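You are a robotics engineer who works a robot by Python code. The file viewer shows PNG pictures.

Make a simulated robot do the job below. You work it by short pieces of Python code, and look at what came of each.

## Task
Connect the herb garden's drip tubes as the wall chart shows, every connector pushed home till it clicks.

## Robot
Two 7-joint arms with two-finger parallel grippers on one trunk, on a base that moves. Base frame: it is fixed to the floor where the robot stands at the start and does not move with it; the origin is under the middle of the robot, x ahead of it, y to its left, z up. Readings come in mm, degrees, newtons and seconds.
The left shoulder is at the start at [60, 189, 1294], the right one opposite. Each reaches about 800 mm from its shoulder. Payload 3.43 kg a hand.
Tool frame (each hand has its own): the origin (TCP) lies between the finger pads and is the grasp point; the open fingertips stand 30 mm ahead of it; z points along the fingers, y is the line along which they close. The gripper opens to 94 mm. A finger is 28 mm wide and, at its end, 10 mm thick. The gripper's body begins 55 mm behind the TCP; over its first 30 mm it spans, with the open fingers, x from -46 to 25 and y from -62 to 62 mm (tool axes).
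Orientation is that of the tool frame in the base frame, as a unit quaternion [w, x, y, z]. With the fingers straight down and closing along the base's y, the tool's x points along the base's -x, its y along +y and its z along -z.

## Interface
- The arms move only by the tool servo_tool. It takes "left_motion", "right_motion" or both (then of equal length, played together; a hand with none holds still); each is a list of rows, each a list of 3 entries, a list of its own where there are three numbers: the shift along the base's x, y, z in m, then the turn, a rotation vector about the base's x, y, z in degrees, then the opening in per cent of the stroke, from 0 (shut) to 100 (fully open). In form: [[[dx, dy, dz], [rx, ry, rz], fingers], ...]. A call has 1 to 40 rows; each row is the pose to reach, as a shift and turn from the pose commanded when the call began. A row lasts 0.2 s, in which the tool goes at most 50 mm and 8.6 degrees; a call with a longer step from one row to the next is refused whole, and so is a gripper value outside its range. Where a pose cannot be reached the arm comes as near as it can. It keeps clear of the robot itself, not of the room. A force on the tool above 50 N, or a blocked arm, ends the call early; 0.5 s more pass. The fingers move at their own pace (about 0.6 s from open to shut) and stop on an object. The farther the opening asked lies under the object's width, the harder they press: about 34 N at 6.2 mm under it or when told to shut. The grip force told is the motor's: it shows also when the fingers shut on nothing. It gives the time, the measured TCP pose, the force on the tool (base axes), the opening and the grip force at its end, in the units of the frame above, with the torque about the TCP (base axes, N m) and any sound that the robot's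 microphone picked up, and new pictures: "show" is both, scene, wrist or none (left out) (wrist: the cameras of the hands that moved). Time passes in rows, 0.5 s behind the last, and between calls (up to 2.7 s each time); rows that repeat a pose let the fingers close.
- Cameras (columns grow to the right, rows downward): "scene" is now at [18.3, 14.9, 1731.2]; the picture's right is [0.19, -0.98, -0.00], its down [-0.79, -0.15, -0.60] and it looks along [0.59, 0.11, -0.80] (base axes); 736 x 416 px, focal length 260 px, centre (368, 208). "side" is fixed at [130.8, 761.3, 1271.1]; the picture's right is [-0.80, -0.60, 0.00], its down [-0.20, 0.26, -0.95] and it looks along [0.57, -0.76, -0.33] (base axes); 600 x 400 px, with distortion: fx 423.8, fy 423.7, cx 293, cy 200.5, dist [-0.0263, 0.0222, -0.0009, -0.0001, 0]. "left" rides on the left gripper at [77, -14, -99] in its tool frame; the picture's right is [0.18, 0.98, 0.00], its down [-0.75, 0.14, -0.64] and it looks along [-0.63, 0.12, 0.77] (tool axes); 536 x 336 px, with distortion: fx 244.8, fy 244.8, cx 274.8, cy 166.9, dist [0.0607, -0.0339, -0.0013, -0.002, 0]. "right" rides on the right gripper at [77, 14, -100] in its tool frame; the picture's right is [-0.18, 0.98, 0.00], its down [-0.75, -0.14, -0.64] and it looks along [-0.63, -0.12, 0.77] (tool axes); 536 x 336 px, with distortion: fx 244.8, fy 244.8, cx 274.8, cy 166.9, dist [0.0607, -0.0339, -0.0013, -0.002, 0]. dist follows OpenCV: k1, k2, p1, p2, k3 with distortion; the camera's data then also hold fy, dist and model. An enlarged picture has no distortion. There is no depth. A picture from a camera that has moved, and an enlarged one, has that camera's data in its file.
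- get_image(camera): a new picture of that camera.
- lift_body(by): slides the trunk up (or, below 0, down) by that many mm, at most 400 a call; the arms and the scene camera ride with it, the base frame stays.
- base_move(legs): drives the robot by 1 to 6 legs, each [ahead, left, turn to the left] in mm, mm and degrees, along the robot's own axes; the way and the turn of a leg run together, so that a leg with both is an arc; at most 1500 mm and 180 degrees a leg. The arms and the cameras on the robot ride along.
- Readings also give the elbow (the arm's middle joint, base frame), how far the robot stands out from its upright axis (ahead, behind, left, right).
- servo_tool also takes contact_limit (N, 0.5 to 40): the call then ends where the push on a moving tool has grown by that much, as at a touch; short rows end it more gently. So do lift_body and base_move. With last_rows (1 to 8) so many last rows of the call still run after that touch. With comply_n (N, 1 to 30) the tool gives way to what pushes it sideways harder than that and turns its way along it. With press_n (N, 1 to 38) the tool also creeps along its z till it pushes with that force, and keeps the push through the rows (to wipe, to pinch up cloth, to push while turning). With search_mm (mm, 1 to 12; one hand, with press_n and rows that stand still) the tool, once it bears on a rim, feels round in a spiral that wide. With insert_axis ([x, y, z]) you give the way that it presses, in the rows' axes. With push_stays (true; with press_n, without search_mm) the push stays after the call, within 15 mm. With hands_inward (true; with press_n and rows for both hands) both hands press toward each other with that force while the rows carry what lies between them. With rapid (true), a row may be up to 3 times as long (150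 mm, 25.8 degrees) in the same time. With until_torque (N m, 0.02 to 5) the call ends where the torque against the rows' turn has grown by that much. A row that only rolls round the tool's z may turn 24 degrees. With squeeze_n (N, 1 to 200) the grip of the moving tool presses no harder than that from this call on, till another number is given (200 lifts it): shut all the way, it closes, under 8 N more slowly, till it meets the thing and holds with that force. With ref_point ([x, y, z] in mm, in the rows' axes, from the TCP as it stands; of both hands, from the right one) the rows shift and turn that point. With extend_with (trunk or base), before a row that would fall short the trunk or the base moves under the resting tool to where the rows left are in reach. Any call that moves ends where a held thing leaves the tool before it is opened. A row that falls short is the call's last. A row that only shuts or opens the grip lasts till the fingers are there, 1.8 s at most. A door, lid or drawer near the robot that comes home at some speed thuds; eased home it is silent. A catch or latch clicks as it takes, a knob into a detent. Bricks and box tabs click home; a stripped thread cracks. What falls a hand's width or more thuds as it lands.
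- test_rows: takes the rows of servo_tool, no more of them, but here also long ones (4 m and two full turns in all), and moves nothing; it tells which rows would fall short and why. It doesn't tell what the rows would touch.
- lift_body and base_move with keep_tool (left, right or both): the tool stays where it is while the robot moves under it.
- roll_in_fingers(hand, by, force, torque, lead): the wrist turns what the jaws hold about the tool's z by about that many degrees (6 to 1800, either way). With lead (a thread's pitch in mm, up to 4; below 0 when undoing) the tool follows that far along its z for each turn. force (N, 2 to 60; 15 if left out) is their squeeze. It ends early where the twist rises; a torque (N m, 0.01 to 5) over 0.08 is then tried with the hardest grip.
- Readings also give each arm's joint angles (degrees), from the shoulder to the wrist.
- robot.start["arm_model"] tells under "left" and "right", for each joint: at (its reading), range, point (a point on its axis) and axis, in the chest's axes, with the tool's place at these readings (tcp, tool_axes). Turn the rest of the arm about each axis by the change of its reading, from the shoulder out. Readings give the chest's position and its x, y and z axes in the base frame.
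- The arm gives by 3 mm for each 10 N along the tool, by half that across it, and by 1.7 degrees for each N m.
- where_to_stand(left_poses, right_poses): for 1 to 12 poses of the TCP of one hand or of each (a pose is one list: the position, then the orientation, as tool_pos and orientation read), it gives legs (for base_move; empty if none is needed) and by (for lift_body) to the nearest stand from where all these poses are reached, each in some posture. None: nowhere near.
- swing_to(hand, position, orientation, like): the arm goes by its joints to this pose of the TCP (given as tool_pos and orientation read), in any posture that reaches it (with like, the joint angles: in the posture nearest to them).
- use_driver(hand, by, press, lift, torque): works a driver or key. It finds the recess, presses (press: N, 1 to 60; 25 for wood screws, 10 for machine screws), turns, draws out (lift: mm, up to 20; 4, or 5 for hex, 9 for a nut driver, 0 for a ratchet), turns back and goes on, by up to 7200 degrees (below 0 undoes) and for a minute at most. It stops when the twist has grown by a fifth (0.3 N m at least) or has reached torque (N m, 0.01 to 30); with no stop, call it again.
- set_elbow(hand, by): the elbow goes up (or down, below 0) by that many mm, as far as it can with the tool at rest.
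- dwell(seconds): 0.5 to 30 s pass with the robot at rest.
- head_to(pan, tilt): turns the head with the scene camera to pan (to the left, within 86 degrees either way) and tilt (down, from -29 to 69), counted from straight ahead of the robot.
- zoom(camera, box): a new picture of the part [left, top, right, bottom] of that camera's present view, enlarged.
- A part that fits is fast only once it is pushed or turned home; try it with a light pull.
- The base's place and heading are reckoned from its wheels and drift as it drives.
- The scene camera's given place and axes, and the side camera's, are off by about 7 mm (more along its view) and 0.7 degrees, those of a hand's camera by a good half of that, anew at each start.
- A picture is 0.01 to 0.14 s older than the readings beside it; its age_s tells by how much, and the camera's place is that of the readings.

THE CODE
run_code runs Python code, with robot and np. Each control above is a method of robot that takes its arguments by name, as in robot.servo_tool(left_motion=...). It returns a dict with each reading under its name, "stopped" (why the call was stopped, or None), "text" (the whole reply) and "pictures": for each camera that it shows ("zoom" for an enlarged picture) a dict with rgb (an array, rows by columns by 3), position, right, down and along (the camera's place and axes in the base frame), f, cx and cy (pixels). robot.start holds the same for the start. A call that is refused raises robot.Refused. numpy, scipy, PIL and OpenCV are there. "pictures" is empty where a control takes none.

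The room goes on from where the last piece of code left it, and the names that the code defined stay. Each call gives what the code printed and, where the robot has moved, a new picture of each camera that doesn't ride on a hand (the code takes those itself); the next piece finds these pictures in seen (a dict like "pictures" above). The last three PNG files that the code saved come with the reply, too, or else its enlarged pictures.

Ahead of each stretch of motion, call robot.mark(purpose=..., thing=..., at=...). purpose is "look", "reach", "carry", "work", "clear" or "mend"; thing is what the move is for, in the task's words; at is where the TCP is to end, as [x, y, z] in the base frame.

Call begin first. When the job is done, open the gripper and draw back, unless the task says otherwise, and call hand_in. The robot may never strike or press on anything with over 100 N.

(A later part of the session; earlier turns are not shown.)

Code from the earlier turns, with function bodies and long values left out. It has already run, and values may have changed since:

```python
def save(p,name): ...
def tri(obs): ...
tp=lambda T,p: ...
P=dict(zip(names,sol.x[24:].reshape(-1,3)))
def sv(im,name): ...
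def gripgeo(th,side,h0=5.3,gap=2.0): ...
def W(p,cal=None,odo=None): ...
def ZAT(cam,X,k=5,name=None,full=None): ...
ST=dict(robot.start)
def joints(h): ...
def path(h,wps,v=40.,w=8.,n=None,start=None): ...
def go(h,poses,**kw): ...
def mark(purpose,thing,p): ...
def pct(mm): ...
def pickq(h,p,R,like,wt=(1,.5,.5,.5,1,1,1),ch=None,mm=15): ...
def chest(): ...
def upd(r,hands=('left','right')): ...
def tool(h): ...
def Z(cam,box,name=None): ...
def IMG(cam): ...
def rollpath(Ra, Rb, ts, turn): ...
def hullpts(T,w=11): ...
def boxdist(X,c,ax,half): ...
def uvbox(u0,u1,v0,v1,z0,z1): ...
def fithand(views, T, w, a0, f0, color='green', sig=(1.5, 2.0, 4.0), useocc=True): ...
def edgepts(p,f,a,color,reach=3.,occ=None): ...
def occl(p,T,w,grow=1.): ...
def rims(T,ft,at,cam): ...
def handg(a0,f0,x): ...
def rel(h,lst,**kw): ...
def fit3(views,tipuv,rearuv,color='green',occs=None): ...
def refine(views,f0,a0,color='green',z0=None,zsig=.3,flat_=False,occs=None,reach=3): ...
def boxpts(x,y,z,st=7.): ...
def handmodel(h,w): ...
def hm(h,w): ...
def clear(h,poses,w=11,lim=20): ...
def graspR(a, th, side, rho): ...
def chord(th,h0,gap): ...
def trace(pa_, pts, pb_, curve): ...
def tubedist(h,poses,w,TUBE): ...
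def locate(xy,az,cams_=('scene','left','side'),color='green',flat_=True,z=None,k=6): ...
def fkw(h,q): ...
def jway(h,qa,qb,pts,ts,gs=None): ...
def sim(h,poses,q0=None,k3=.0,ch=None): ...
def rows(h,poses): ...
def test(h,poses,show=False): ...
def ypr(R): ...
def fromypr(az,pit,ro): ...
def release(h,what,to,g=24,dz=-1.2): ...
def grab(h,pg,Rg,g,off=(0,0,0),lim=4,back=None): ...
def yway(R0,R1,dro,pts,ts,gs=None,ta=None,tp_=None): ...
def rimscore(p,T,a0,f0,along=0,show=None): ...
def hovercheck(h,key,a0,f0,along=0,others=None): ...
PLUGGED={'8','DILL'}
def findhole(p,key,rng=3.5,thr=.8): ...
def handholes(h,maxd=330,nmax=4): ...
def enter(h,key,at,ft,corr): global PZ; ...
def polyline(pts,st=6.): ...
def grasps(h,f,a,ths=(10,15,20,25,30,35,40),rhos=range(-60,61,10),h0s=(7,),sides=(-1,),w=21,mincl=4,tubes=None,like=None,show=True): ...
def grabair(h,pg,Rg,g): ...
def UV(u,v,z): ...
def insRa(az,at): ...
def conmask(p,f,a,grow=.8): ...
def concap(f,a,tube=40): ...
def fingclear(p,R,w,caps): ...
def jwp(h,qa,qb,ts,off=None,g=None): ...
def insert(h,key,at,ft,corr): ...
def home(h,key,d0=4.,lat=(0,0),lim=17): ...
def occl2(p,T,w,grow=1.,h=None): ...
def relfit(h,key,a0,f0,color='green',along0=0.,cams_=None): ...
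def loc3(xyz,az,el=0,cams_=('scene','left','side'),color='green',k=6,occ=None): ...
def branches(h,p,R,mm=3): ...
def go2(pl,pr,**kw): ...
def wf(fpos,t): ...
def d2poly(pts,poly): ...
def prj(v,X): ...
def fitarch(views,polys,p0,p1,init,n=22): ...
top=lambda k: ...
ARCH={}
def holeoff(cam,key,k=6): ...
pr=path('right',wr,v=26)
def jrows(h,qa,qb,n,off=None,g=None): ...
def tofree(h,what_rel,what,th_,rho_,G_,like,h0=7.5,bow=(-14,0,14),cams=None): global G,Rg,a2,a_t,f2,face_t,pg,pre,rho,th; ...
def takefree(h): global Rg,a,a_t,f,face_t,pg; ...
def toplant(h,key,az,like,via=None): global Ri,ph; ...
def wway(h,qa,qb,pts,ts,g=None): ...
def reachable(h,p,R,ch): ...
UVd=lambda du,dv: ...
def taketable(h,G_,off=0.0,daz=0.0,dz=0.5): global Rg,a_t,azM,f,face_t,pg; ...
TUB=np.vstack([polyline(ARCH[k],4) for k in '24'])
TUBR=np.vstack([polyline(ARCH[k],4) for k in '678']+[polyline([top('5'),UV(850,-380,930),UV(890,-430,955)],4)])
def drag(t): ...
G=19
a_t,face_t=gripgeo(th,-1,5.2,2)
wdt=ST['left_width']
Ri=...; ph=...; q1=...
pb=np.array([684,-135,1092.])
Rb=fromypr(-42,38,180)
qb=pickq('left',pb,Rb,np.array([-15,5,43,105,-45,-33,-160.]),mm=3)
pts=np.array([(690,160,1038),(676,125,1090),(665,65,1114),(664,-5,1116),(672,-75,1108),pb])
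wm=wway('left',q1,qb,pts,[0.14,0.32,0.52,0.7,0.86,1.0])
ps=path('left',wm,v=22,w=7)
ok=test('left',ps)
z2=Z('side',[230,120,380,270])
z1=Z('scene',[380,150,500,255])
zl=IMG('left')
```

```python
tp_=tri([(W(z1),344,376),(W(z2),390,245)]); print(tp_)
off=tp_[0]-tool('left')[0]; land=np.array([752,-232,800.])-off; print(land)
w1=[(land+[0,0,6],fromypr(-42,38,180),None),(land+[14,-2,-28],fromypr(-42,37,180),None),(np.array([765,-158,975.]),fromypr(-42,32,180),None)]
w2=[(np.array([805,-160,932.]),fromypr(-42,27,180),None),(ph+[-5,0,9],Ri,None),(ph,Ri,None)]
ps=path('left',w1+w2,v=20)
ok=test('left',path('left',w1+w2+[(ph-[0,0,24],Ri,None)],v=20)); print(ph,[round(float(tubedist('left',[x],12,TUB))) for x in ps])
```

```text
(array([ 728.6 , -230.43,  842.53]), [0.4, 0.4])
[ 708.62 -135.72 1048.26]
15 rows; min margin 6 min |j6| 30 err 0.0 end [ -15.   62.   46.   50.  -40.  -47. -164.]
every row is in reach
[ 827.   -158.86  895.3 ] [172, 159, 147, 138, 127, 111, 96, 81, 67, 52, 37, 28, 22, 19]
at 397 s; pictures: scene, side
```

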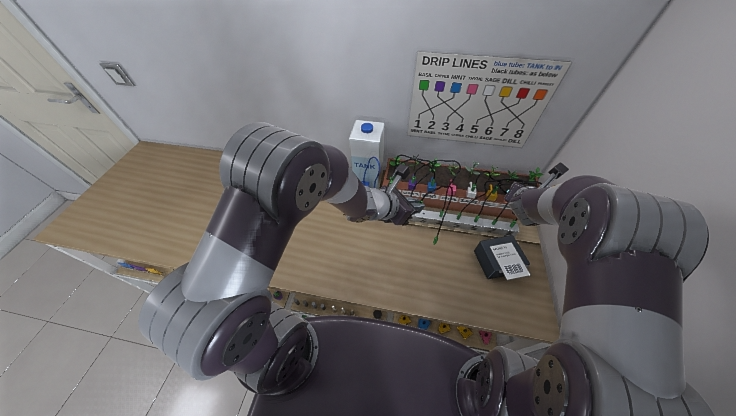

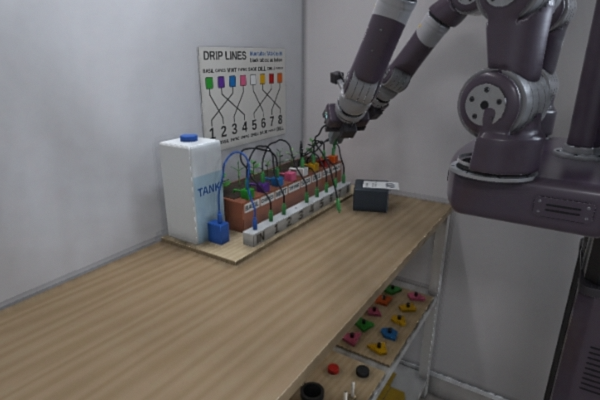

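```python
r=go('left',ps)
at,ft,corr=relfit('left','3',a_t,face_t)
print(at,ft,corr)
```

```text
t 400.2 pos [ 826.65 -159.22  897.77] err [-0.36 -0.35  2.48] 0.3deg F [0.3, -0.7, -0.3] M [0.01, 0.0, 0.01] w 10.4 grip 34.1 q [ -15.   57.   47.   53.  -40.  -47. -165.] chest z 1208.5 stopped None ["left joints allow a turn about the tool's z of: [10.0, -340.0]"]
rim fit [[191.4, 0.6, -2.5], [188.0, 0.6, -3.0], [186.7, 0.7, -2.0]]
holes [] views [('side', True, 0), ('scene', False, 0), ('right', False, 0)]
tool corr [ 0.   0.  -1.5] [0. 0. 0.] along 0.0 | tip-hole [-0.87  0.22 11.87] axis [-0.03  0.03 -1.  ]
[-0.93  0.    0.37] [-12.89   0.    37.05] [ 0.   0.  -1.5]
at 400 s; pictures: scene, side, z1.png
```

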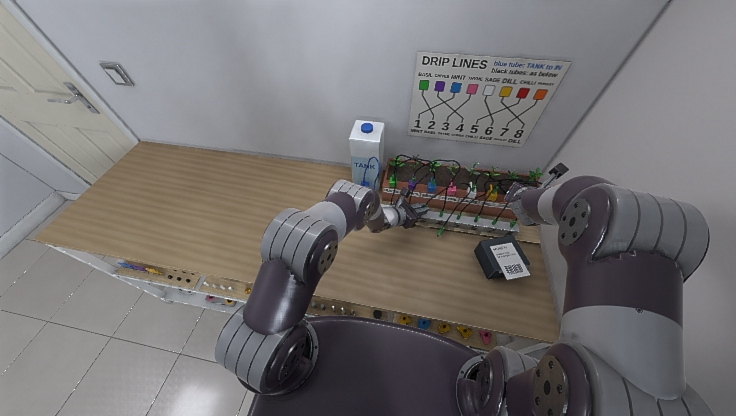

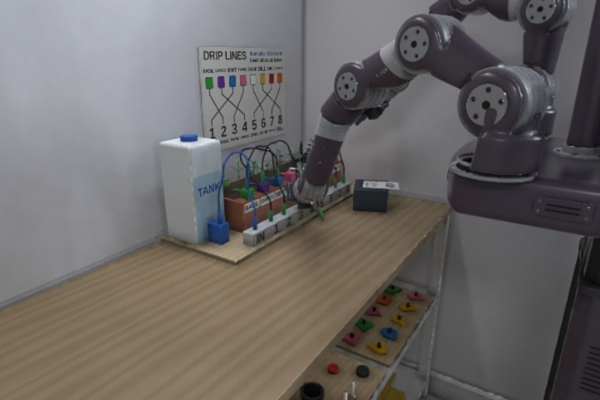

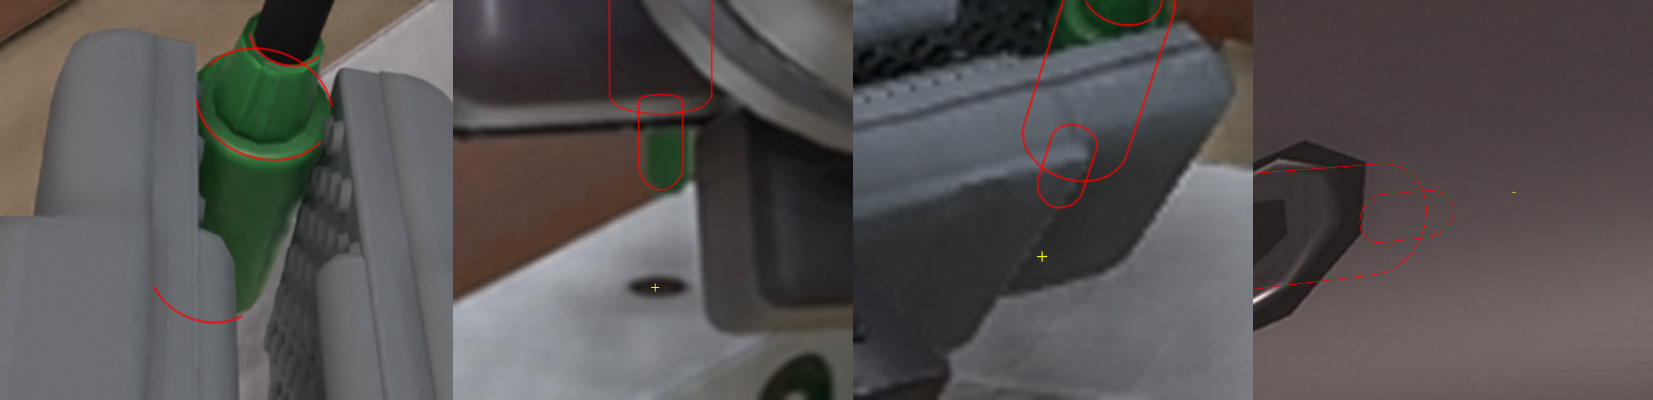

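```python
def landmarks(h,keys):
    A_=[];b_=[]
    for k in keys:
        v=W(ZAT(h,P[k]+[0,0,14],5))
        f_,a_=refine([v],P[k].copy(),np.array([0.001,0,-1.]),'green',z0=P[k][2]+13,zsig=0.05)[:2]
        m_=f_-13*a_; d=m_-(P[k]+[0,0,13]); e=m_-np.array(v['position']); e/=np.linalg.norm(e)
        Pm=np.eye(3)-np.outer(e,e); A_.append(Pm); b_.append(Pm@d); print(k,d.round(2),e.round(2))
    A_=np.vstack(A_+[0.25*np.array([[0,0,1.]])]); b_=np.r_[np.concatenate(b_),0.25*1.5]
    return -np.linalg.lstsq(A_,b_,rcond=None)[0]
cc=landmarks('left',['4','2','5']); print(cc)
```

```text
face [ 854.33 -240.12  847.08] axis [-0.04  0.05 -1.  ] az 129.6 el -86.6 shifts [[-0.0, 0.0]] n [105] err 0.05
4 [ 2.07 -0.84  0.  ] [ 0.27 -0.63 -0.72]
face [ 846.44 -116.91  847.08] axis [ 0.06 -0.01 -1.  ] az -10.3 el -86.6 shifts [[-0.0, 0.0]] n [101] err 0.16
2 [ 1.9  -0.62  0.  ] [ 0.3  -0.05 -0.95]
face [ 859.14 -304.12  847.08] axis [-0.05  0.05 -1.  ] az 135.6 el -86.3 shifts [[0.0, -0.0]] n [110] err 0.24
5 [ 2.52 -2.99 -0.  ] [ 0.24 -0.77 -0.59]
[-1.65  0.38 -1.39]
at 400 s; pictures: fit.png
```

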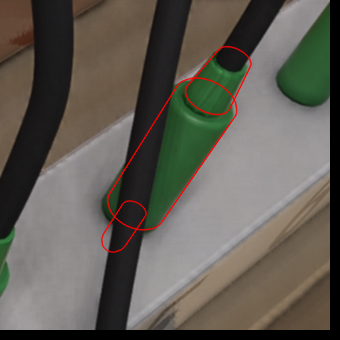

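```python
mark('work','black tube into port 3',tool('left')[0]-[0,0,23])
ok=insert('left','3',at,ft,np.array([-1.15,0.4,-1.4]))
print(ok,PLUGGED)
z1=Z('scene',[405,150,495,245]); save(z1,'s1.png'); zr=IMG('right'); zl=IMG('left'); sv(np.hstack([zl['rgb'],zr['rgb']]),'h.png'); z2=Z('side',[275,150,355,235]); save(z2,'s2.png')
```

```text
t 402.1 pos [ 826.89 -158.34  881.94] err [-0.6   0.2   1.41] 0.3deg F [-0.6, 0.8, 3.7] M [-0.04, -0.05, 0.0] w 10.4 grip 34.1 q [ -15.   62.   47.   49.  -40.  -50. -165.] chest z 1207.5 stopped None ["left joints allow a turn about the tool's z of: [10.0, -340.0]"]
depth 2.6
t 404.3 pos [ 827.92 -158.29  873.8 ]  F [-5.0, -0.5, 16.0] M [-0.36, -0.24, -0.07] w 10.4 grip 33.8 q [ -14.   65.   46.   47.  -40.  -51. -165.] chest z 1207.3 stopped None ["left joints allow a turn about the tool's z of: [10.0, -340.0]", 'heard: snap']
depth 10.7
t 405.2 pos [ 827.13 -158.12  875.02]  F [-0.6, -0.7, 1.1] M [-0.04, -0.07, 0.01] w 10.4 grip 34.0 q [ -15.   64.   46.   48.  -40.  -50. -165.] chest z 1206.6 stopped None ["left joints allow a turn about the tool's z of: [10.0, -340.0]"]
pull: moved 1.2 mean F [-0.34, -0.47, 0.38]
True {'MINT', '1', '3', 'PARSLEY', '4', 'DILL', 'BASIL', 'SAGE', '5', '6', 'CHIVES', '7', 'TANK', 'CHILLI', '8', 'IN', '2'}
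at 405 s; pictures: scene, side, s1.png, h.png, s2.png
```

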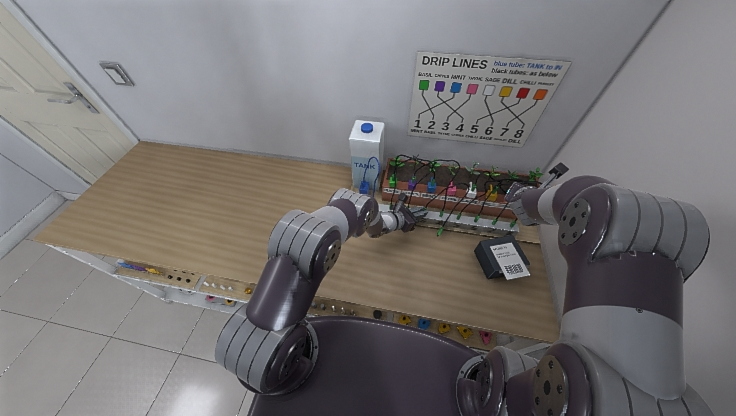

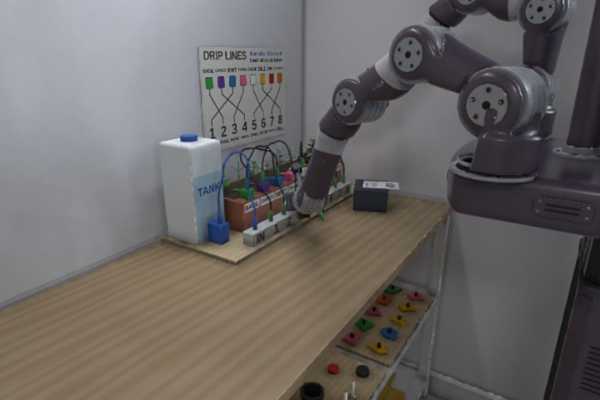

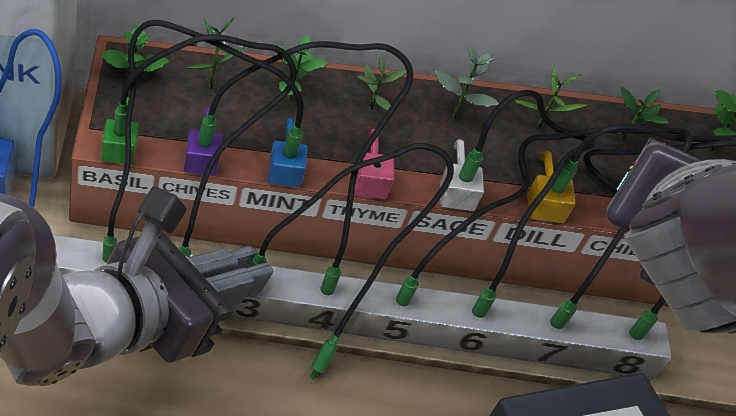

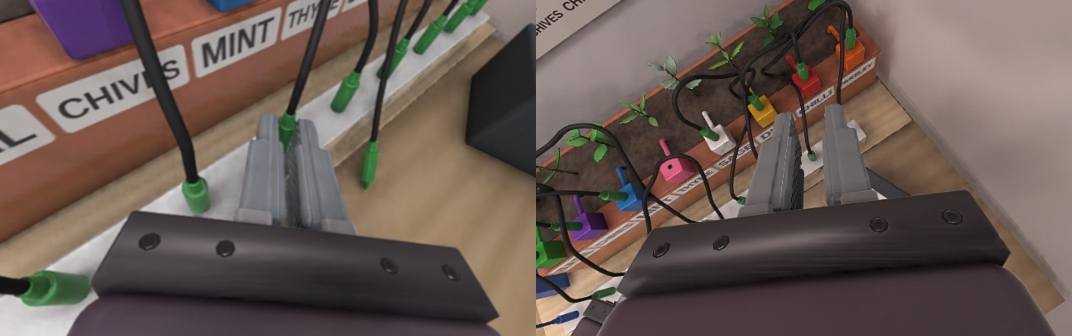

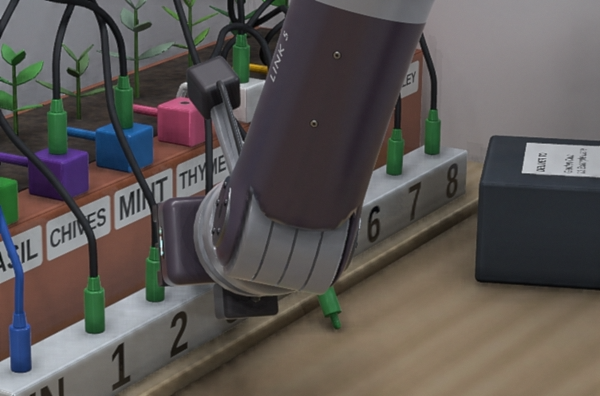

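```python
r=rel('left',[([0,0,1.7],0),([0,0,1.7],0)])
zs=W(z1); wl_=W(zl); zd=W(z2)
tip=tri([(zs,313,380),(wl_,366,189),(zd,338,329)]); rear=tri([(zs,336,335),(wl_,373,141)]); print(tip,rear)
d=tip[0]-rear[0]; d/=np.linalg.norm(d)
f,a=loc3((tip[0]+rear[0])/2,np.degrees(np.arctan2(d[1],d[0])),np.degrees(np.arcsin(d[2])),('scene','left'))[:2]
print(joints('right'))
T5=polyline([top('5'),UV(838,-366,905),UV(852,-378,930),UV(880,-405,948),UV(915,-430,945)],4)
for th_ in (20,25,30):
  a_,f_=gripgeo(th_,-1,7.5,2)
  for rho in range(-40,21,15):
    Rg=graspR(a,th_,-1,rho); pg=f-Rg@f_
    print(th_,rho,ypr(Rg).round(0),clear('right',[(pg,Rg,None)],19,12),branches('right',pg,Rg))
  for az in (12,18,24,30):
    Ri=insRa(az,a_); pi_=P['THYME']-Ri@f_; two=[(pi_,Ri,None),(pi_+[0,0,25],Ri,None)]
    print('   THYME',az,[round(float(tubedist('right',two,12,X))) for X in (polyline(ARCH['4'],4),T5,polyline(ARCH['6'],4))],branches('right',pi_,Ri))
```

```text
t 405.7 pos [ 827.19 -158.01  875.56]  F [1.6, -0.2, -4.5] M [0.08, 0.04, -0.04] w 10.4 grip 33.7 q [ -15.   63.   46.   49.  -40.  -50. -165.] chest z 1206.9 stopped None ["left joints allow a turn about the tool's z of: [10.0, -340.0]"]
(array([ 792.24, -244.18,  798.73]), [0.5, 0.3, 0.6]) (array([ 817.46, -253.63,  834.97]), [0.5, 0.5])
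face [ 798.32 -244.59  809.14] axis [-0.56  0.24 -0.79] az 157.2 el -52.3 shifts [[-0.2, -1.5], [0.1, 0.0]] n [120, 112] err 0.05
[  10.    -4.2   65.1   81.8 -136.9   18.6  -31.2]
20 -40 [  36.   45. -146.] {'tip/board': 10.1, 'tip/table': 4.3} [[6, 53, 47, 68, -48, -36, -133], [6, 53, 47, 68, 132, 36, 47]]
20 -25 [  18.   52. -155.] {'tip/table': 7.1} [[-2, 49, 46, 73, -16, -26, -150], [-2, 36, 78, 41, 152, 15, 43]]
20 -10 [  -5.   57. -169.] {'tip/manifold': 11.7, 'tip/table': 10.2} [[-10, 40, 68, 48, 55, -13, 154], [-10, 51, 41, 73, -146, 20, -4]]
20 5 [-32.  58. 174.] {'tip/manifold': 8.8, 'tip/board': 10.7, 'tip/table': 11.2} [[-17, 52, 46, 58, 96, -25, 125], [-17, 52, 46, 58, -84, 25, -55]]
20 20 [-56.  54. 159.] {'tip/manifold': 7.0, 'tip/board': 6.5, 'tip/table': 8.1, 'body/manifold': 9.6} [[-21, 60, 47, 37, 125, -45, 104], [-21, 62, 39, 46, -58, 43, -73]]
   THYME 12 [3, 28, 42] []
   THYME 18 [4, 24, 34] [[3, 41, 83, 17, -29, -34, -161], [3, 49, 50, 57, 158, 47, 9]]
   THYME 24 [8, 21, 26] [[6, 52, 44, 60, -33, -49, -166], [6, 48, 53, 51, 146, 46, 16]]
   THYME 30 [11, 19, 19] [[9, 53, 45, 55, -45, -49, -160], [9, 53, 45, 55, 135, 49, 20]]
25 -40 [  41.   49. -143.] {'tip/board': 10.0, 'tip/table': 5.4} [[6, 53, 45, 68, -59, -31, -123], [6, 53, 45, 68, 121, 31, 57]]
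25 -25 [  22.   57. -152.] {'tip/table': 8.4} [[-1, 49, 44, 72, -27, -19, -139], [-1, 49, 44, 72, 153, 19, 41]]
25 -10 [  -3.   62. -167.] {'tip/table': 11.6} [[-9, 46, 50, 63, 51, -10, 157], [-9, 51, 40, 71, -140, 12, -12]]
25 5 [-33.  62. 173.] {'tip/manifold': 9.3, 'tip/board': 11.5} [[-15, 51, 46, 56, 112, -23, 108], [-15, 51, 46, 56, -68, 23, -72]]
25 20 [-60.  59. 156.] {'tip/manifold': 7.5, 'tip/board': 7.6, 'tip/table': 9.4, 'body/manifold': 8.3} [[-19, 59, 48, 34, 134, -45, 94], [-19, 61, 40, 43, -49, 43, -82]]
   THYME 12 [3, 30, 46] [[0, 37, 87, 14, -17, -24, -167], [0, 38, 91, 6, 161, 21, 15]]
   THYME 18 [2, 28, 37] [[3, 45, 52, 56, -24, -40, -168], [3, 49, 43, 64, 158, 42, 10]]
   THYME 24 [6, 25, 29] [[6, 48, 47, 58, -36, -42, -163], [6, 48, 47, 58, 144, 42, 17]]
   THYME 30 [10, 22, 23] [[8, 49, 49, 52, -49, -42, -155], [8, 49, 49, 52, 131, 42, 25]]
30 -40 [  46.   53. -139.] {'tip/board': 10.0, 'tip/table': 6.4} [[7, 54, 41, 67, -73, -28, -109], [7, 54, 41, 67, 107, 28, 71]]
30 -25 [  27.   61. -148.] {'tip/table': 9.6} [[-1, 51, 40, 71, -49, -14, -119], [-1, 51, 40, 71, 131, 14, 61]]
30 -10 [  -1.   67. -165.] {} [[-8, 47, 48, 61, 102, -5, 105], [-8, 47, 48, 61, -78, 5, -75]]
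30 5 [-34.  67. 172.] {'tip/manifold': 10.0} [[-13, 52, 45, 53, 130, -23, 89], [-13, 52, 45, 53, -50, 23, -91]]
30 20 [-64.  63. 152.] {'tip/manifold': 8.1, 'tip/board': 8.1, 'tip/table': 10.7, 'body/manifold': 7.0} [[-17, 60, 47, 31, 142, -47, 86], [-17, 62, 40, 39, -40, 44, -92]]
   THYME 12 [3, 33, 47] [[0, 35, 82, 21, -20, -19, -165], [0, 35, 87, 13, 156, 16, 19]]
   THYME 18 [4, 30, 40] [[3, 40, 61, 46, -30, -29, -162], [3, 46, 44, 63, 155, 35, 13]]
   THYME 24 [4, 28, 33] [[5, 45, 48, 56, -40, -34, -158], [5, 45, 48, 56, 140, 34, 22]]
   THYME 30 [8, 26, 26] [[8, 50, 41, 60, -52, -37, -153], [8, 50, 41, 60, 128, 37, 27]]
at 406 s; pictures: scene, side, fit.png
```

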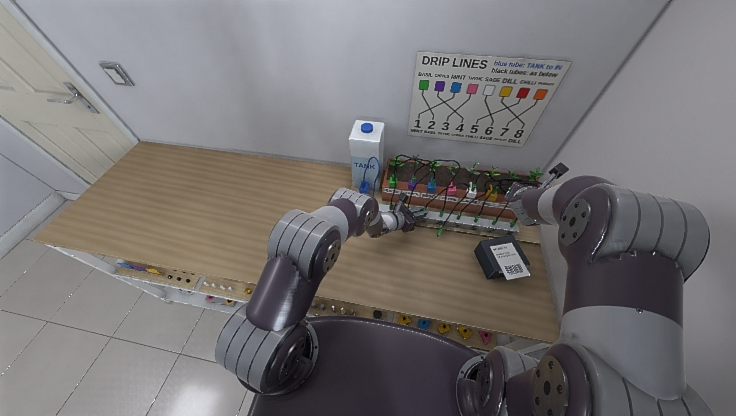

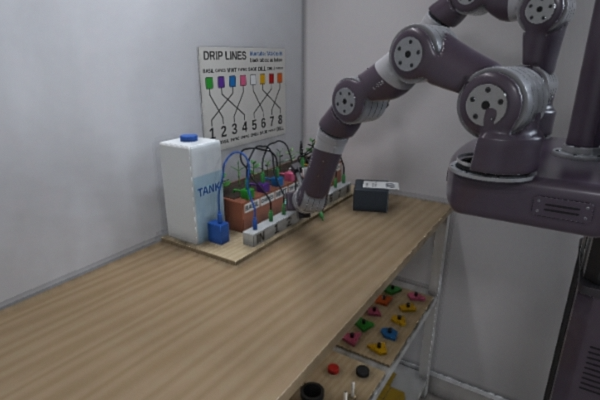

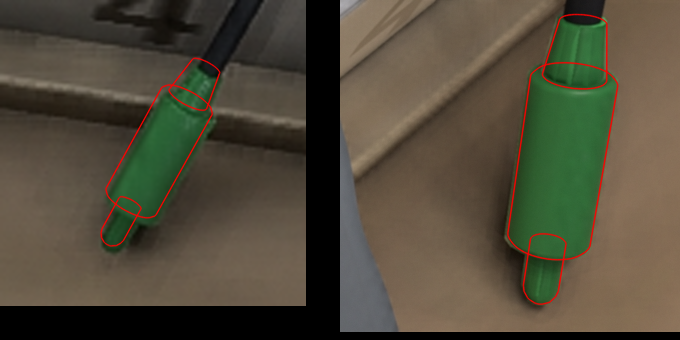

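```python
f=f+np.array([-0.3,0,-0.9])
p0,Rc=tool('left'); parkL=np.array([715,-55,1000.])
wl=[(p0-Rc[:,2]*30,Rc,pct(20)),(p0-Rc[:,2]*90+[0,0,15],Rc,pct(20)),(parkL,Rc,pct(20))]
pl=path('left',wl,v=28); okl=test('left',pl)
th=22; rho=-34; G=19
a_t,face_t=gripgeo(th,-1,7.5,2); Rg=graspR(a,th,-1,rho); pg=f-Rg@face_t; pre=pg-Rg[:,2]*28
pr0,Rr0=tool('right'); qa=joints('right'); qb=pickq('right',pre,Rg,np.array([3,48,46,72,-42,-31,-137.]),mm=3); print(qb,ypr(Rg),pre)
ts=np.linspace(0,1,7)[1:]
pts=[pr0+(pre-pr0)*t+np.array([-22,0,12])*np.sin(np.pi*t) for t in ts]
wm=wway('right',qa,qb,pts,ts,pct(G+3)); wm[-1]=(pre,Rg,pct(G+3))
pr=path('right',wm,v=26); okr=test('right',pr+[(pre+Rg[:,2]*14,Rg,None),(pg,Rg,None)],True)
T3=polyline([top('3'),UV(845,-250,925),UV(865,-290,965),UV(885,-345,985),UV(880,-375,960),UV(850,-350,900),f-34*a],4)
print(clear('right',pr,22,40),[round(float(tubedist('right',[x],22,np.vstack([TUB,TUBR,T3[:-10]])))) for x in pr],[round(float(fingclear(x[0],x[1],22,[concap(f,a)]))) for x in pr])
```

```text
9 rows; min margin 1 min |j6| 51 err 0.0 end [   1.   16.   71.   81.  -53.  -60. -169.]
every row is in reach
[   4.64   45.56   46.27   77.68  -39.96  -31.38 -137.28] [  31.1    50.06 -147.79] [ 776.44 -266.78  863.41]
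15 rows; min margin 7 min |j6| 1 err 0.1 end [   3.   39.   76.   41.  -58.  -22. -116.]
[  10.   -2.   63.   83. -136.   17.  -33.]
[   9.    4.   56.   87. -130.    9.  -40.]
[   9.    5.   62.   80. -128.   -2.  -44.]
[   9.    7.   74.   67. -117.  -11.  -56.]
[   8.   12.   82.   54. -101.  -16.  -72.]
[  7.  21.  87.  44. -81. -19. -92.]
[   5.   29.   85.   40.  -64.  -22. -111.]
[   3.   39.   76.   41.  -58.  -22. -116.]
Traceback (most recent call last):
  File "code235", line 11, in <module>
    pr=path('right',wm,v=26); okr=test('right',pr+[(pre+Rg[:,2]*14,Rg,None),(pg,Rg,None)],True)
                                  ~~~~^^^^^^^^^^^^^^^^^^^^^^^^^^^^^^^^^^^^^^^^^^^^^^^^^^^^^^^^^
  File "code61", line 15, in test
    t=robot.test_rows(**{h+'_motion':rows(h,poses[:40])})['text']; print(t); return 'every row' in t
                                     ~~~~^^^^^^^^^^^^^^
  File "code61", line 9, in rows
    prev=v; out.append([(Ro@(p-p0)/1000).tolist(),(Ro@v).tolist(),float(g)])
                                                                  ~~~~~^^^
TypeError: float() argument must be a string or a real number, not 'NoneType'
at 406 s; pictures: scene, side
```

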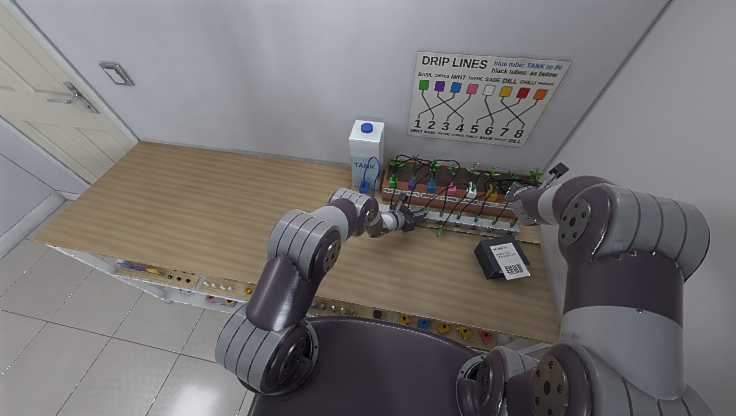

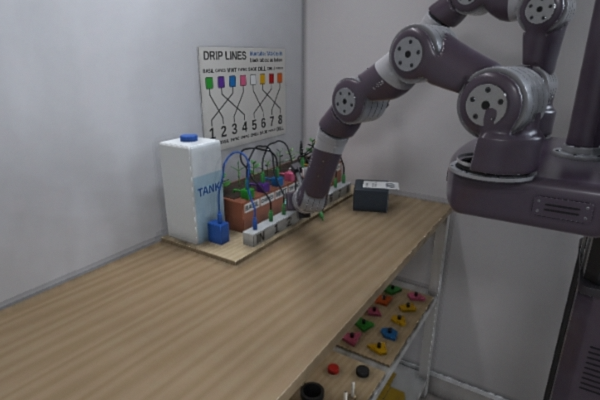

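```python
G=18
release('left','black tube',parkL,g=20)
r=go('left',path('left',[(p0-Rc[:,2]*30,Rc,pct(20)),(p0-Rc[:,2]*90+[0,0,15],Rc,pct(20)),(parkL,fromypr(-44,26,180),pct(20))],v=28))
f2,a2=loc3(f-13*a,157,-52,('scene','side','left'))[:2]; print(f2-f,a2)
wm=wway('right',qa,qb,pts,ts,pct(G)); wm[-1]=(pre,Rg,pct(G))
pr=path('right',wm,v=26); okr=test('right',pr+[(pre+Rg[:,2]*14,Rg,pct(G)),(pg,Rg,pct(G))])
T3=polyline([top('3'),UV(845,-250,925),UV(865,-290,965),UV(885,-345,985),UV(880,-375,960),UV(850,-350,900),f-34*a],4)
c=clear('right',pr,G,40); td=[round(float(tubedist('right',[x],G,np.vstack([TUB,TUBR,T3[:-10]])))) for x in pr]; fcx=[round(float(fingclear(x[0],x[1],G,[concap(f,a)]))) for x in pr]
print(c,td,fcx)
if okr and min(td)>8 and min(fcx)>5 and np.linalg.norm(f2-f)<5 and min(list(c.values())+[40])>12:
    mark('reach','free end of the tube from port 3',pg)
    r=go('right',pr)
    f2,a2=loc3(f-13*a,157,-52,('right','side'))[:2]; print(f2-f,a2)
```

```text
t 406.8 pos [ 827.61 -157.57  875.48]  F [0.2, -0.9, 0.7] M [-0.01, 0.01, -0.04] w 20.3 grip 0.0 q [ -15.   64.   46.   48.  -40.  -50. -166.] chest z 1208.1 stopped None ["left joints allow a turn about the tool's z of: [10.0, -340.0]"]
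t 409.1 pos [ 713.14  -55.94 1000.01] err [-1.86 -0.94  0.01] 0.4deg F [-0.1, 0.3, -0.1] M [0.0, -0.03, 0.02] w 20.3 grip 0.1 q [   1.   19.   62.   88.  -54.  -57. -170.] chest z 1208.1 stopped None ["left joints allow a turn about the tool's z of: [10.0, -350.0]"]
face [ 798.93 -246.    807.64] axis [-0.57  0.24 -0.79] az 157.2 el -52.2 shifts [[1.0, -0.9], [-0.3, 0.0], [0.0, 0.2]] n [120, 120, 108] err 0.05
[ 0.91 -1.41 -0.6 ] [-0.57  0.24 -0.79]
15 rows; min margin 7 min |j6| 1 err 0.1 end [   3.   39.   76.   41.  -58.  -22. -116.]
every row is in reach
{'tip/manifold': 33.8, 'tip/board': 37.9, 'tip/table': 26.6} [162, 156, 149, 139, 131, 121, 109, 100, 94, 81, 70, 58, 54] [239, 218, 196, 174, 154, 134, 114, 93, 73, 55, 39, 25, 18]
t 412.1 pos [ 775.47 -267.22  864.86] err [-0.97 -0.45  1.45] 0.3deg F [-0.2, 0.1, 0.2] M [-0.02, 0.0, 0.03] w 18.0 grip 0.0 q [  5.  25.  96.  28. -76. -20. -97.] chest z 1203.7 stopped None ["right joints allow a turn about the tool's z of: [310.0, -70.0]"]
face [ 798.05 -242.96  808.88] axis [-0.58  0.25 -0.78] az 156.5 el -51.1 shifts [[0.1, 0.1], [-1.2, -0.1]] n [107, 120] err 0.06
[0.03 1.63 0.64] [-0.58  0.25 -0.78]
at 412 s; pictures: scene, side, fit.png
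```

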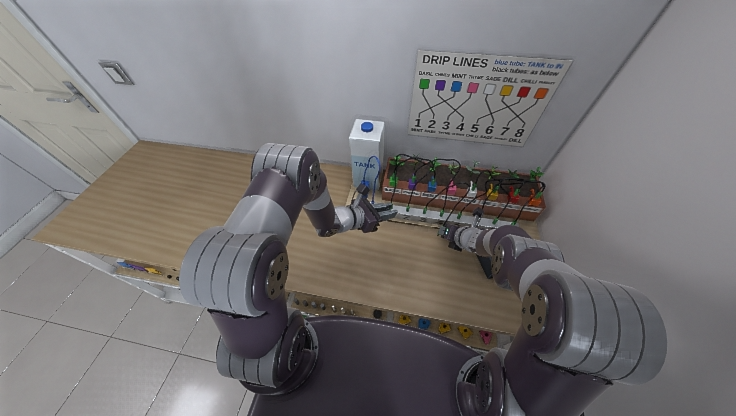

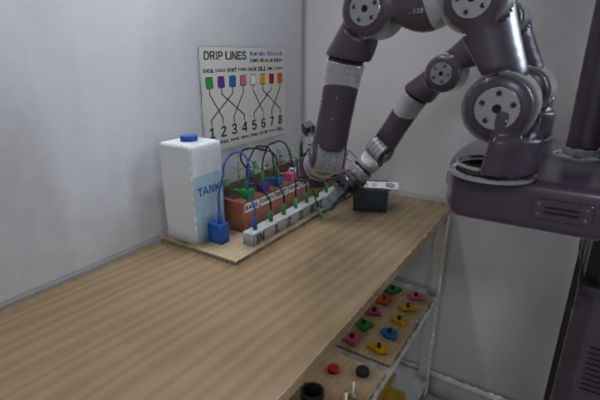

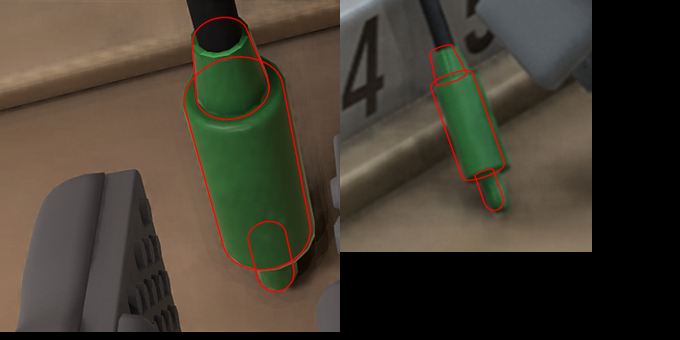

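```python
Rg=graspR(a2,th,-1,rho); pg=f2-Rg@face_t
if test('right',path('right',[(pg,Rg,pct(G))],v=8)):
    takefree('right')
    p0,Rc=tool('right'); Ri=insRa(29,a_t); ph=P['THYME']+[0,0,21]-Ri@face_t; fc=tp((p0,Rc),face_t)
    pm=UV(822,-366,980)-Ri@face_t
    qa=joints('right'); qb=pickq('right',pm,Ri,np.array([10,30,60,65,-50,-48,-155.]),mm=3); print(qb)
    fps=[fc+[-3,-2,22],UV(774,-325,885),UV(778,-350,940),UV(795,-368,972)]; ts=[0.08,0.42,0.75,0.95]
    wj=jwp('right',qa,qb,ts)
    w=[(np.array(fp)-x[1]@face_t,x[1],None) for fp,x in zip(fps,wj)]+[(pm,Ri,None)]
    w2=[(UV(868,-344,968)-Ri@face_t,Ri,None),(ph+[-7,-3,5],Ri,None),(ph,Ri,None)]
    ps=path('right',w+w2,v=22); ok=test('right',path('right',w+w2+[(ph-[0,0,24],Ri,None)],v=22),True)
    OTH=np.vstack([TUB,TUBR,T5])
    print(clear('right',ps),[round(float(tubedist('right',[x],12,OTH))) for x in ps],[round(float(np.linalg.norm(OTH-tp(x[:2],face_t+9*a_t),axis=1).min())) for x in ps])
```

```text
5 rows; min margin 5 min |j6| 20 err 0.1 end [   3.   40.   73.   44.  -58.  -22. -115.]
every row is in reach
t 414.1 pos [ 794.55 -254.75  841.74] err [ 2.24  1.29 -0.86] 0.2deg F [0.4, -0.1, -0.3] M [0.0, 0.01, 0.01] w 10.6 grip 33.6 q [  3.  37.  86.  27. -72. -19. -99.] chest z 1206.3 stopped None ["right joints allow a turn about the tool's z of: [310.0, -90.0]"]
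rim fit [[201.9, -2.3, 0.0], [199.6, -1.8, -1.5], [198.4, -2.4, 0.0]]
[-0.93  0.    0.36] [-15.59   0.    31.4 ] [-0.93  0.    0.37] [-14.73   0.    33.52]
[  16.35   23.78   67.12   66.6   -50.12  -52.85 -161.63]
16 rows; min margin 10 min |j6| 20 err 0.0 end [   8.   52.   47.   53.  -44.  -47. -160.]
[   3.   35.   84.   32.  -69.  -21. -104.]
[   7.   27.   84.   43.  -63.  -29. -120.]
[  12.   21.   82.   53.  -60.  -38. -135.]
[  16.   17.   80.   61.  -57.  -47. -149.]
[  18.   19.   75.   64.  -53.  -52. -159.]
[  14.   28.   65.   61.  -49.  -50. -160.]
[  10.   39.   56.   57.  -46.  -47. -159.]
[   8.   49.   49.   54.  -44.  -46. -159.]
every row is in reach
{'tip/manifold': 16.8, 'tip/board': 19.8, 'tip/table': 16.0} [51, 52, 54, 58, 66, 76, 87, 92, 86, 75, 59, 38, 18, 10, 11] [92, 80, 70, 66, 67, 69, 69, 70, 61, 49, 43, 46, 49, 57, 64]
at 414 s; pictures: scene, side, z1.png
```

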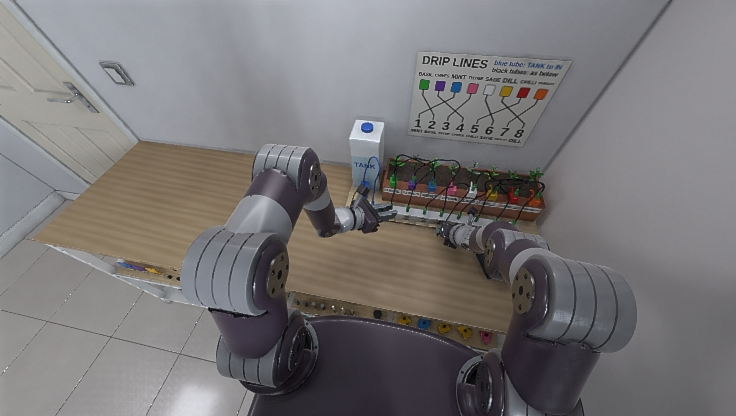

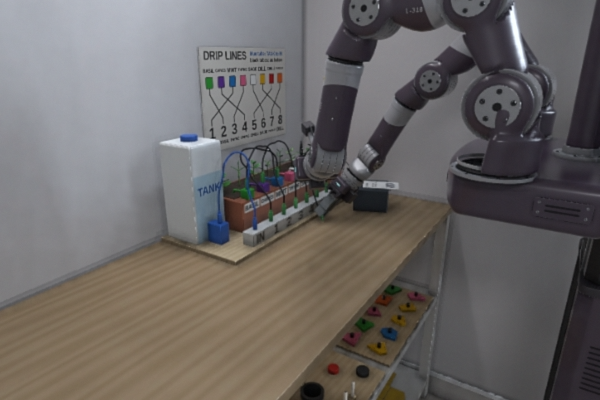

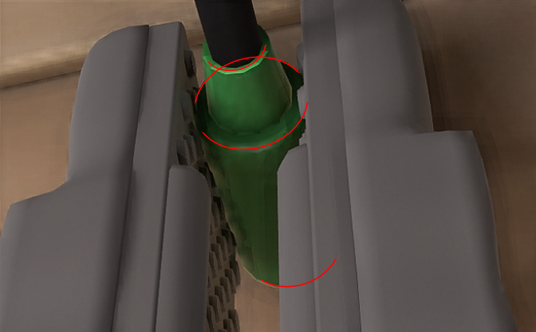

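```python
mark('carry','free end of the tube from port 3 to THYME',ph)
r=go('right',path('right',w,v=22))
zr=IMG('right'); zl=IMG('left'); sv(np.hstack([zl['rgb'],zr['rgb']]),'h.png'); z1=Z('scene',[405,145,505,235]); save(z1,'s1.png')
try: ho=holeoff('right','THYME'); print(ho)
except Exception as e: print(e)
v=ZAT('right',P['THYME'],4); save(v,'r.png')
```

```text
t 416.8 pos [ 824.37 -315.3  1003.69] err [-2.11 -0.51 -2.22] 0.2deg F [-0.9, 0.8, -0.1] M [-0.03, 0.03, 0.0] w 10.6 grip 34.1 q [  16.   13.   94.   40.  -57.  -47. -151.] chest z 1211.0 stopped None ["right joints allow a turn about the tool's z of: [340.0, -20.0]"]
(array([0.15, 2.31]), np.int32(803))
at 417 s; pictures: scene, side, h.png, s1.png, r.png
```

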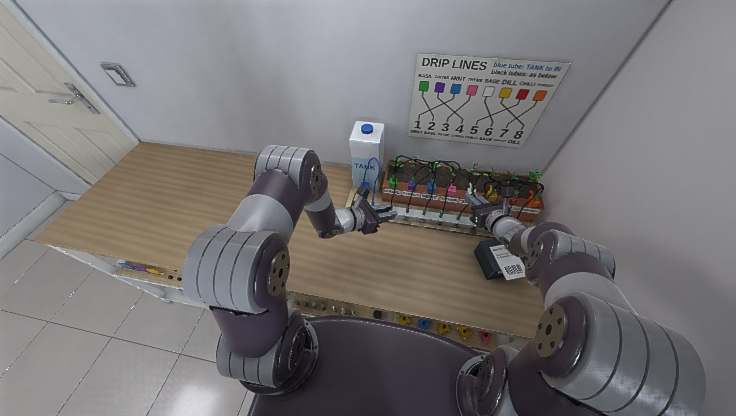

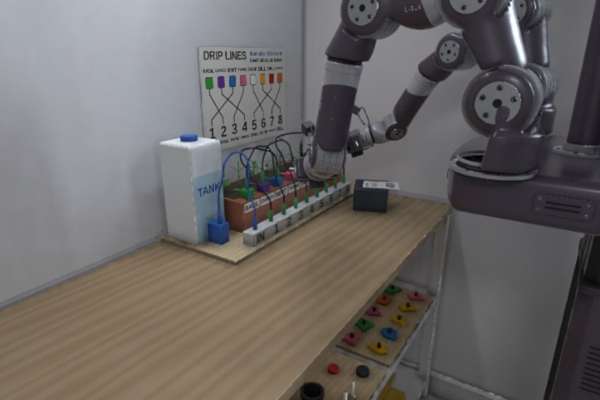

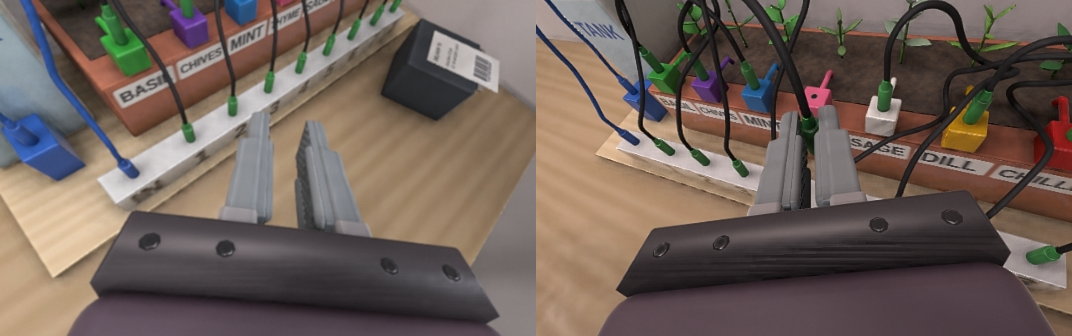

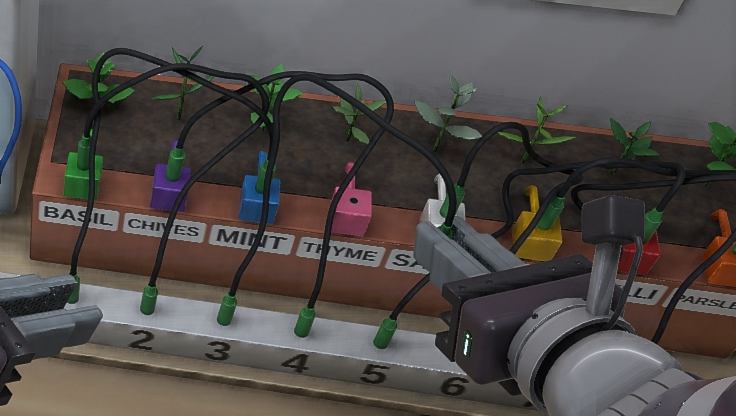

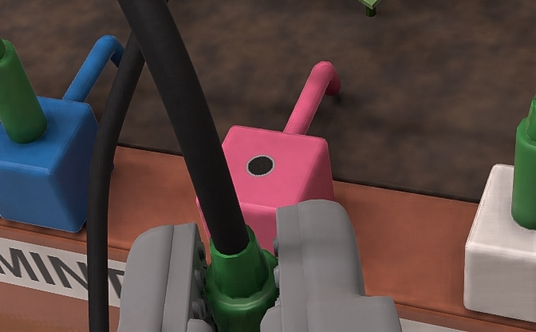

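```python
print(landmarks('right',['MINT','SAGE','3']))
sh=np.array([0,1.8,0])
r=go('right',path('right',[(x[0]+sh,x[1],None) for x in w2],v=18))
at,ft,corr=relfit('right','THYME',a_t,face_t)
print(at,ft,corr)
cc=landmarks('right',['MINT','SAGE']); print(cc)
```

```text
face [ 924.54 -183.41  926.78] axis [-0.01 -0.   -1.  ] az -168.3 el -89.6 shifts [[-0.0, 0.0]] n [107] err 0.08
MINT [0.32 2.27 0.  ] [ 0.52  0.61 -0.6 ]
face [ 933.74 -325.09  926.79] axis [-0.01 -0.02 -1.  ] az -130.9 el -88.8 shifts [[0.0, 0.0]] n [105] err 0.04
SAGE [-0.66  2.54  0.  ] [ 0.67  0.14 -0.73]
face [ 848.41 -176.63  847.08] axis [-0.06 -0.01 -1.  ] az -171.2 el -86.6 shifts [[0.0, -0.0]] n [101] err 0.11
3 [ 0.9  1.5 -0. ] [ 0.24  0.57 -0.79]
[-0.94 -2.74  1.05]
t 418.7 pos [ 908.91 -266.71  972.77] err [ 0.12 -0.52 -0.92] 0.3deg F [-0.6, -0.9, -0.2] M [-0.04, -0.01, 0.03] w 10.6 grip 34.3 q [   8.   41.   73.   26.  -53.  -39. -147.] chest z 1215.1 stopped None ["right joints allow a turn about the tool's z of: [330.0, -40.0]"]
rim fit [[207.5, 0.1, -0.5], [206.9, 0.1, 0.0], [206.8, -0.0, -1.0]]
holes [] views [('side', True, 51), ('scene', True, 0)]
tool corr [-0.15 -0.19 -1.67] [ 0. -0. -0.] along -0.7 | tip-hole [-0.58  1.02  8.89] axis [-0.01  0.   -1.  ]
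[-0.93  0.    0.36] [-15.1    0.    30.73] [-0.15 -0.19 -1.67]
face [ 924.95 -183.67  926.79] axis [-0.02 -0.02 -1.  ] az -128.5 el -88.5 shifts [[0.0, 0.0]] n [104] err 0.05
MINT [0.85 2.26 0.  ] [ 0.33  0.63 -0.7 ]
face [ 935.84 -324.66  926.79] axis [ 0.03  0.02 -1.  ] az 25.8 el -87.8 shifts [[-0.0, -0.0]] n [106] err 0.15
SAGE [ 0.82  2.55 -0.  ] [ 0.47 -0.08 -0.88]
[-0.87 -2.45  0.03]
at 419 s; pictures: scene, side, z1.png, fit.png
```

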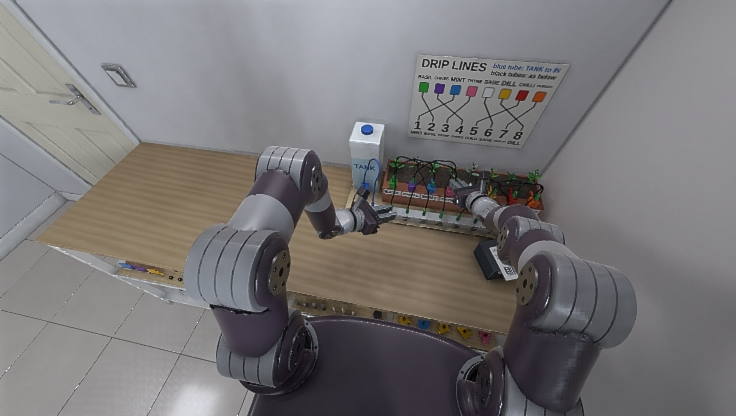

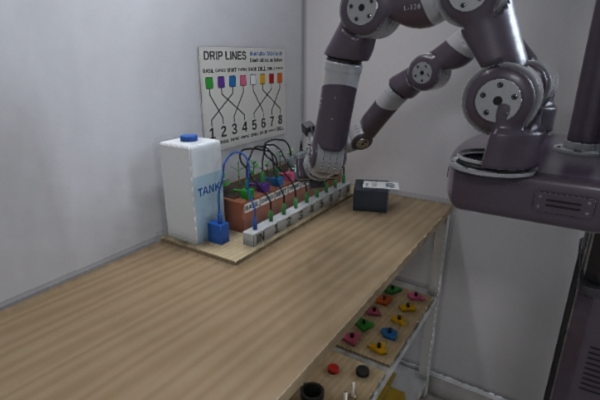

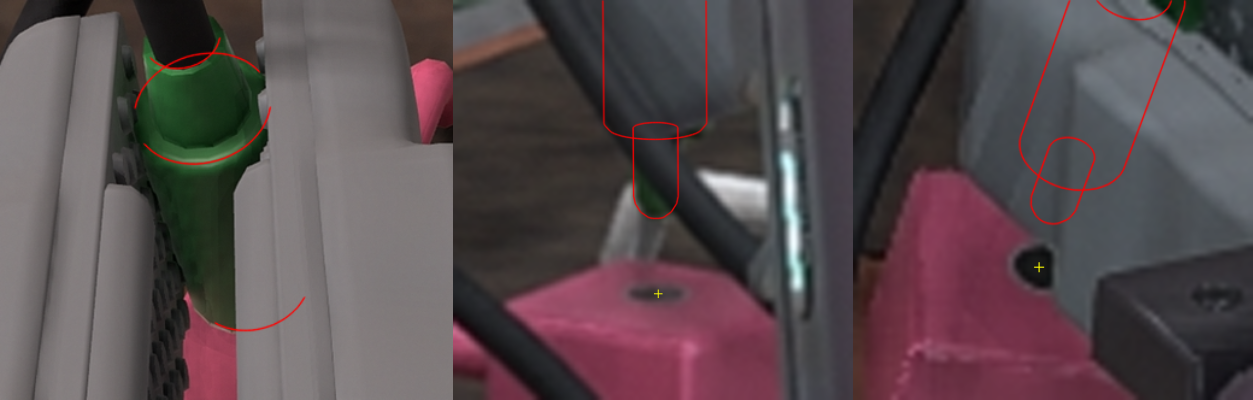

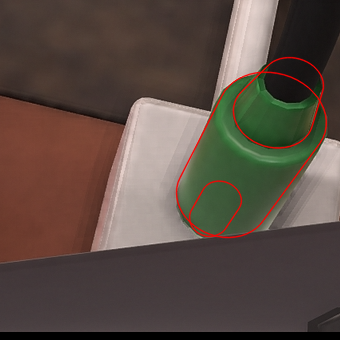

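```python
mark('work','black tube into THYME',tool('right')[0]-[0,0,20])
ok=insert('right','THYME',at,ft,np.array([0.5,-1.55,-1.4]))
print(ok,PLUGGED)
v1=ZAT('side',P['THYME']+[0,0,6],14); save(v1,'s.png')
```

```text
t 420.7 pos [ 908.52 -266.28  963.9 ] err [-0.31  0.09  4.29] 0.2deg F [-0.6, -2.3, -0.5] M [-0.02, -0.01, 0.0] w 10.6 grip 33.6 q [   8.   44.   73.   25.  -52.  -39. -148.] chest z 1215.0 stopped stopped in row 7 (right hand): the force on the tool changed by as much as was asked; the commanded pose now lies on the row's line, as far along as the tool got ["right joints allow a turn about the tool's z of: [330.0, -30.0]", "stopped in row 7 (right hand): the force on the tool changed by as much as was asked; the commanded pose now lies on the row's line, as far along as the tool got"]
depth -0.3
None {'MINT', '1', '3', 'PARSLEY', '4', 'DILL', 'BASIL', 'SAGE', '5', '6', 'CHIVES', '7', 'TANK', 'CHILLI', '8', 'IN', '2'}
at 421 s; pictures: scene, side, s.png
```

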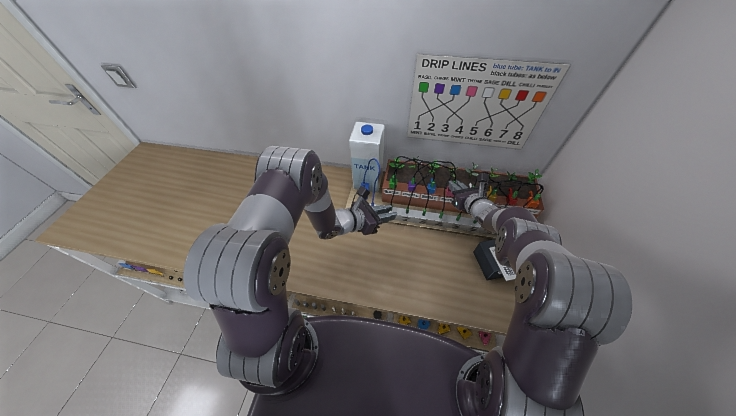

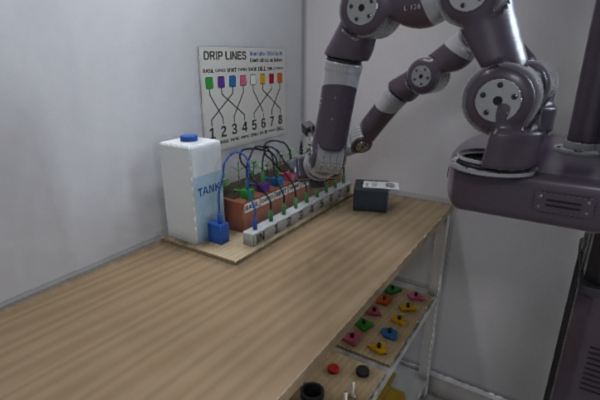

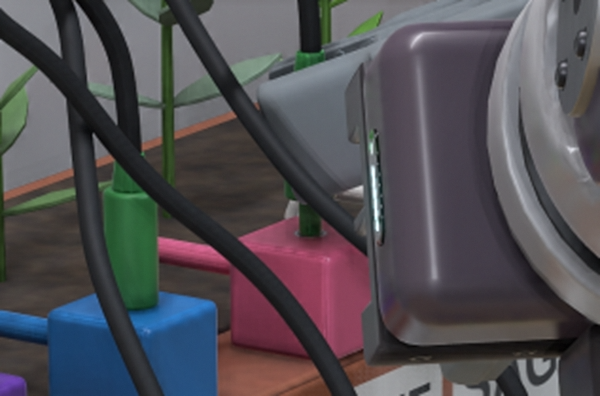

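```python
ok=home('right','THYME',d0=1.0,lat=(0,-0.5))
print(ok,PLUGGED,len(PLUGGED))
```

```text
t 422.7 pos [ 909.13 -265.86  953.43]  F [-2.9, -2.4, 12.1] M [0.05, -0.13, 0.01] w 10.6 grip 34.3 q [   8.   47.   72.   23.  -52.  -40. -149.] chest z 1214.3 stopped None ["right joints allow a turn about the tool's z of: [330.0, -30.0]", 'heard: snap']
depth 10.2
t 423.5 pos [ 909.   -266.16  954.64]  F [1.0, -1.3, -7.1] M [-0.12, 0.12, -0.03] w 10.6 grip 33.9 q [   8.   45.   72.   24.  -52.  -39. -148.] chest z 1213.8 stopped None ["right joints allow a turn about the tool's z of: [330.0, -30.0]"]
pull: moved 1.2 mean F [0.98, -1.13, -6.12]
True {'MINT', '1', '3', 'PARSLEY', '4', 'DILL', 'BASIL', 'SAGE', '5', '6', 'CHIVES', '7', 'TANK', 'THYME', 'CHILLI', '8', 'IN', '2'} 18
at 424 s; pictures: scene, side, z1.png
```

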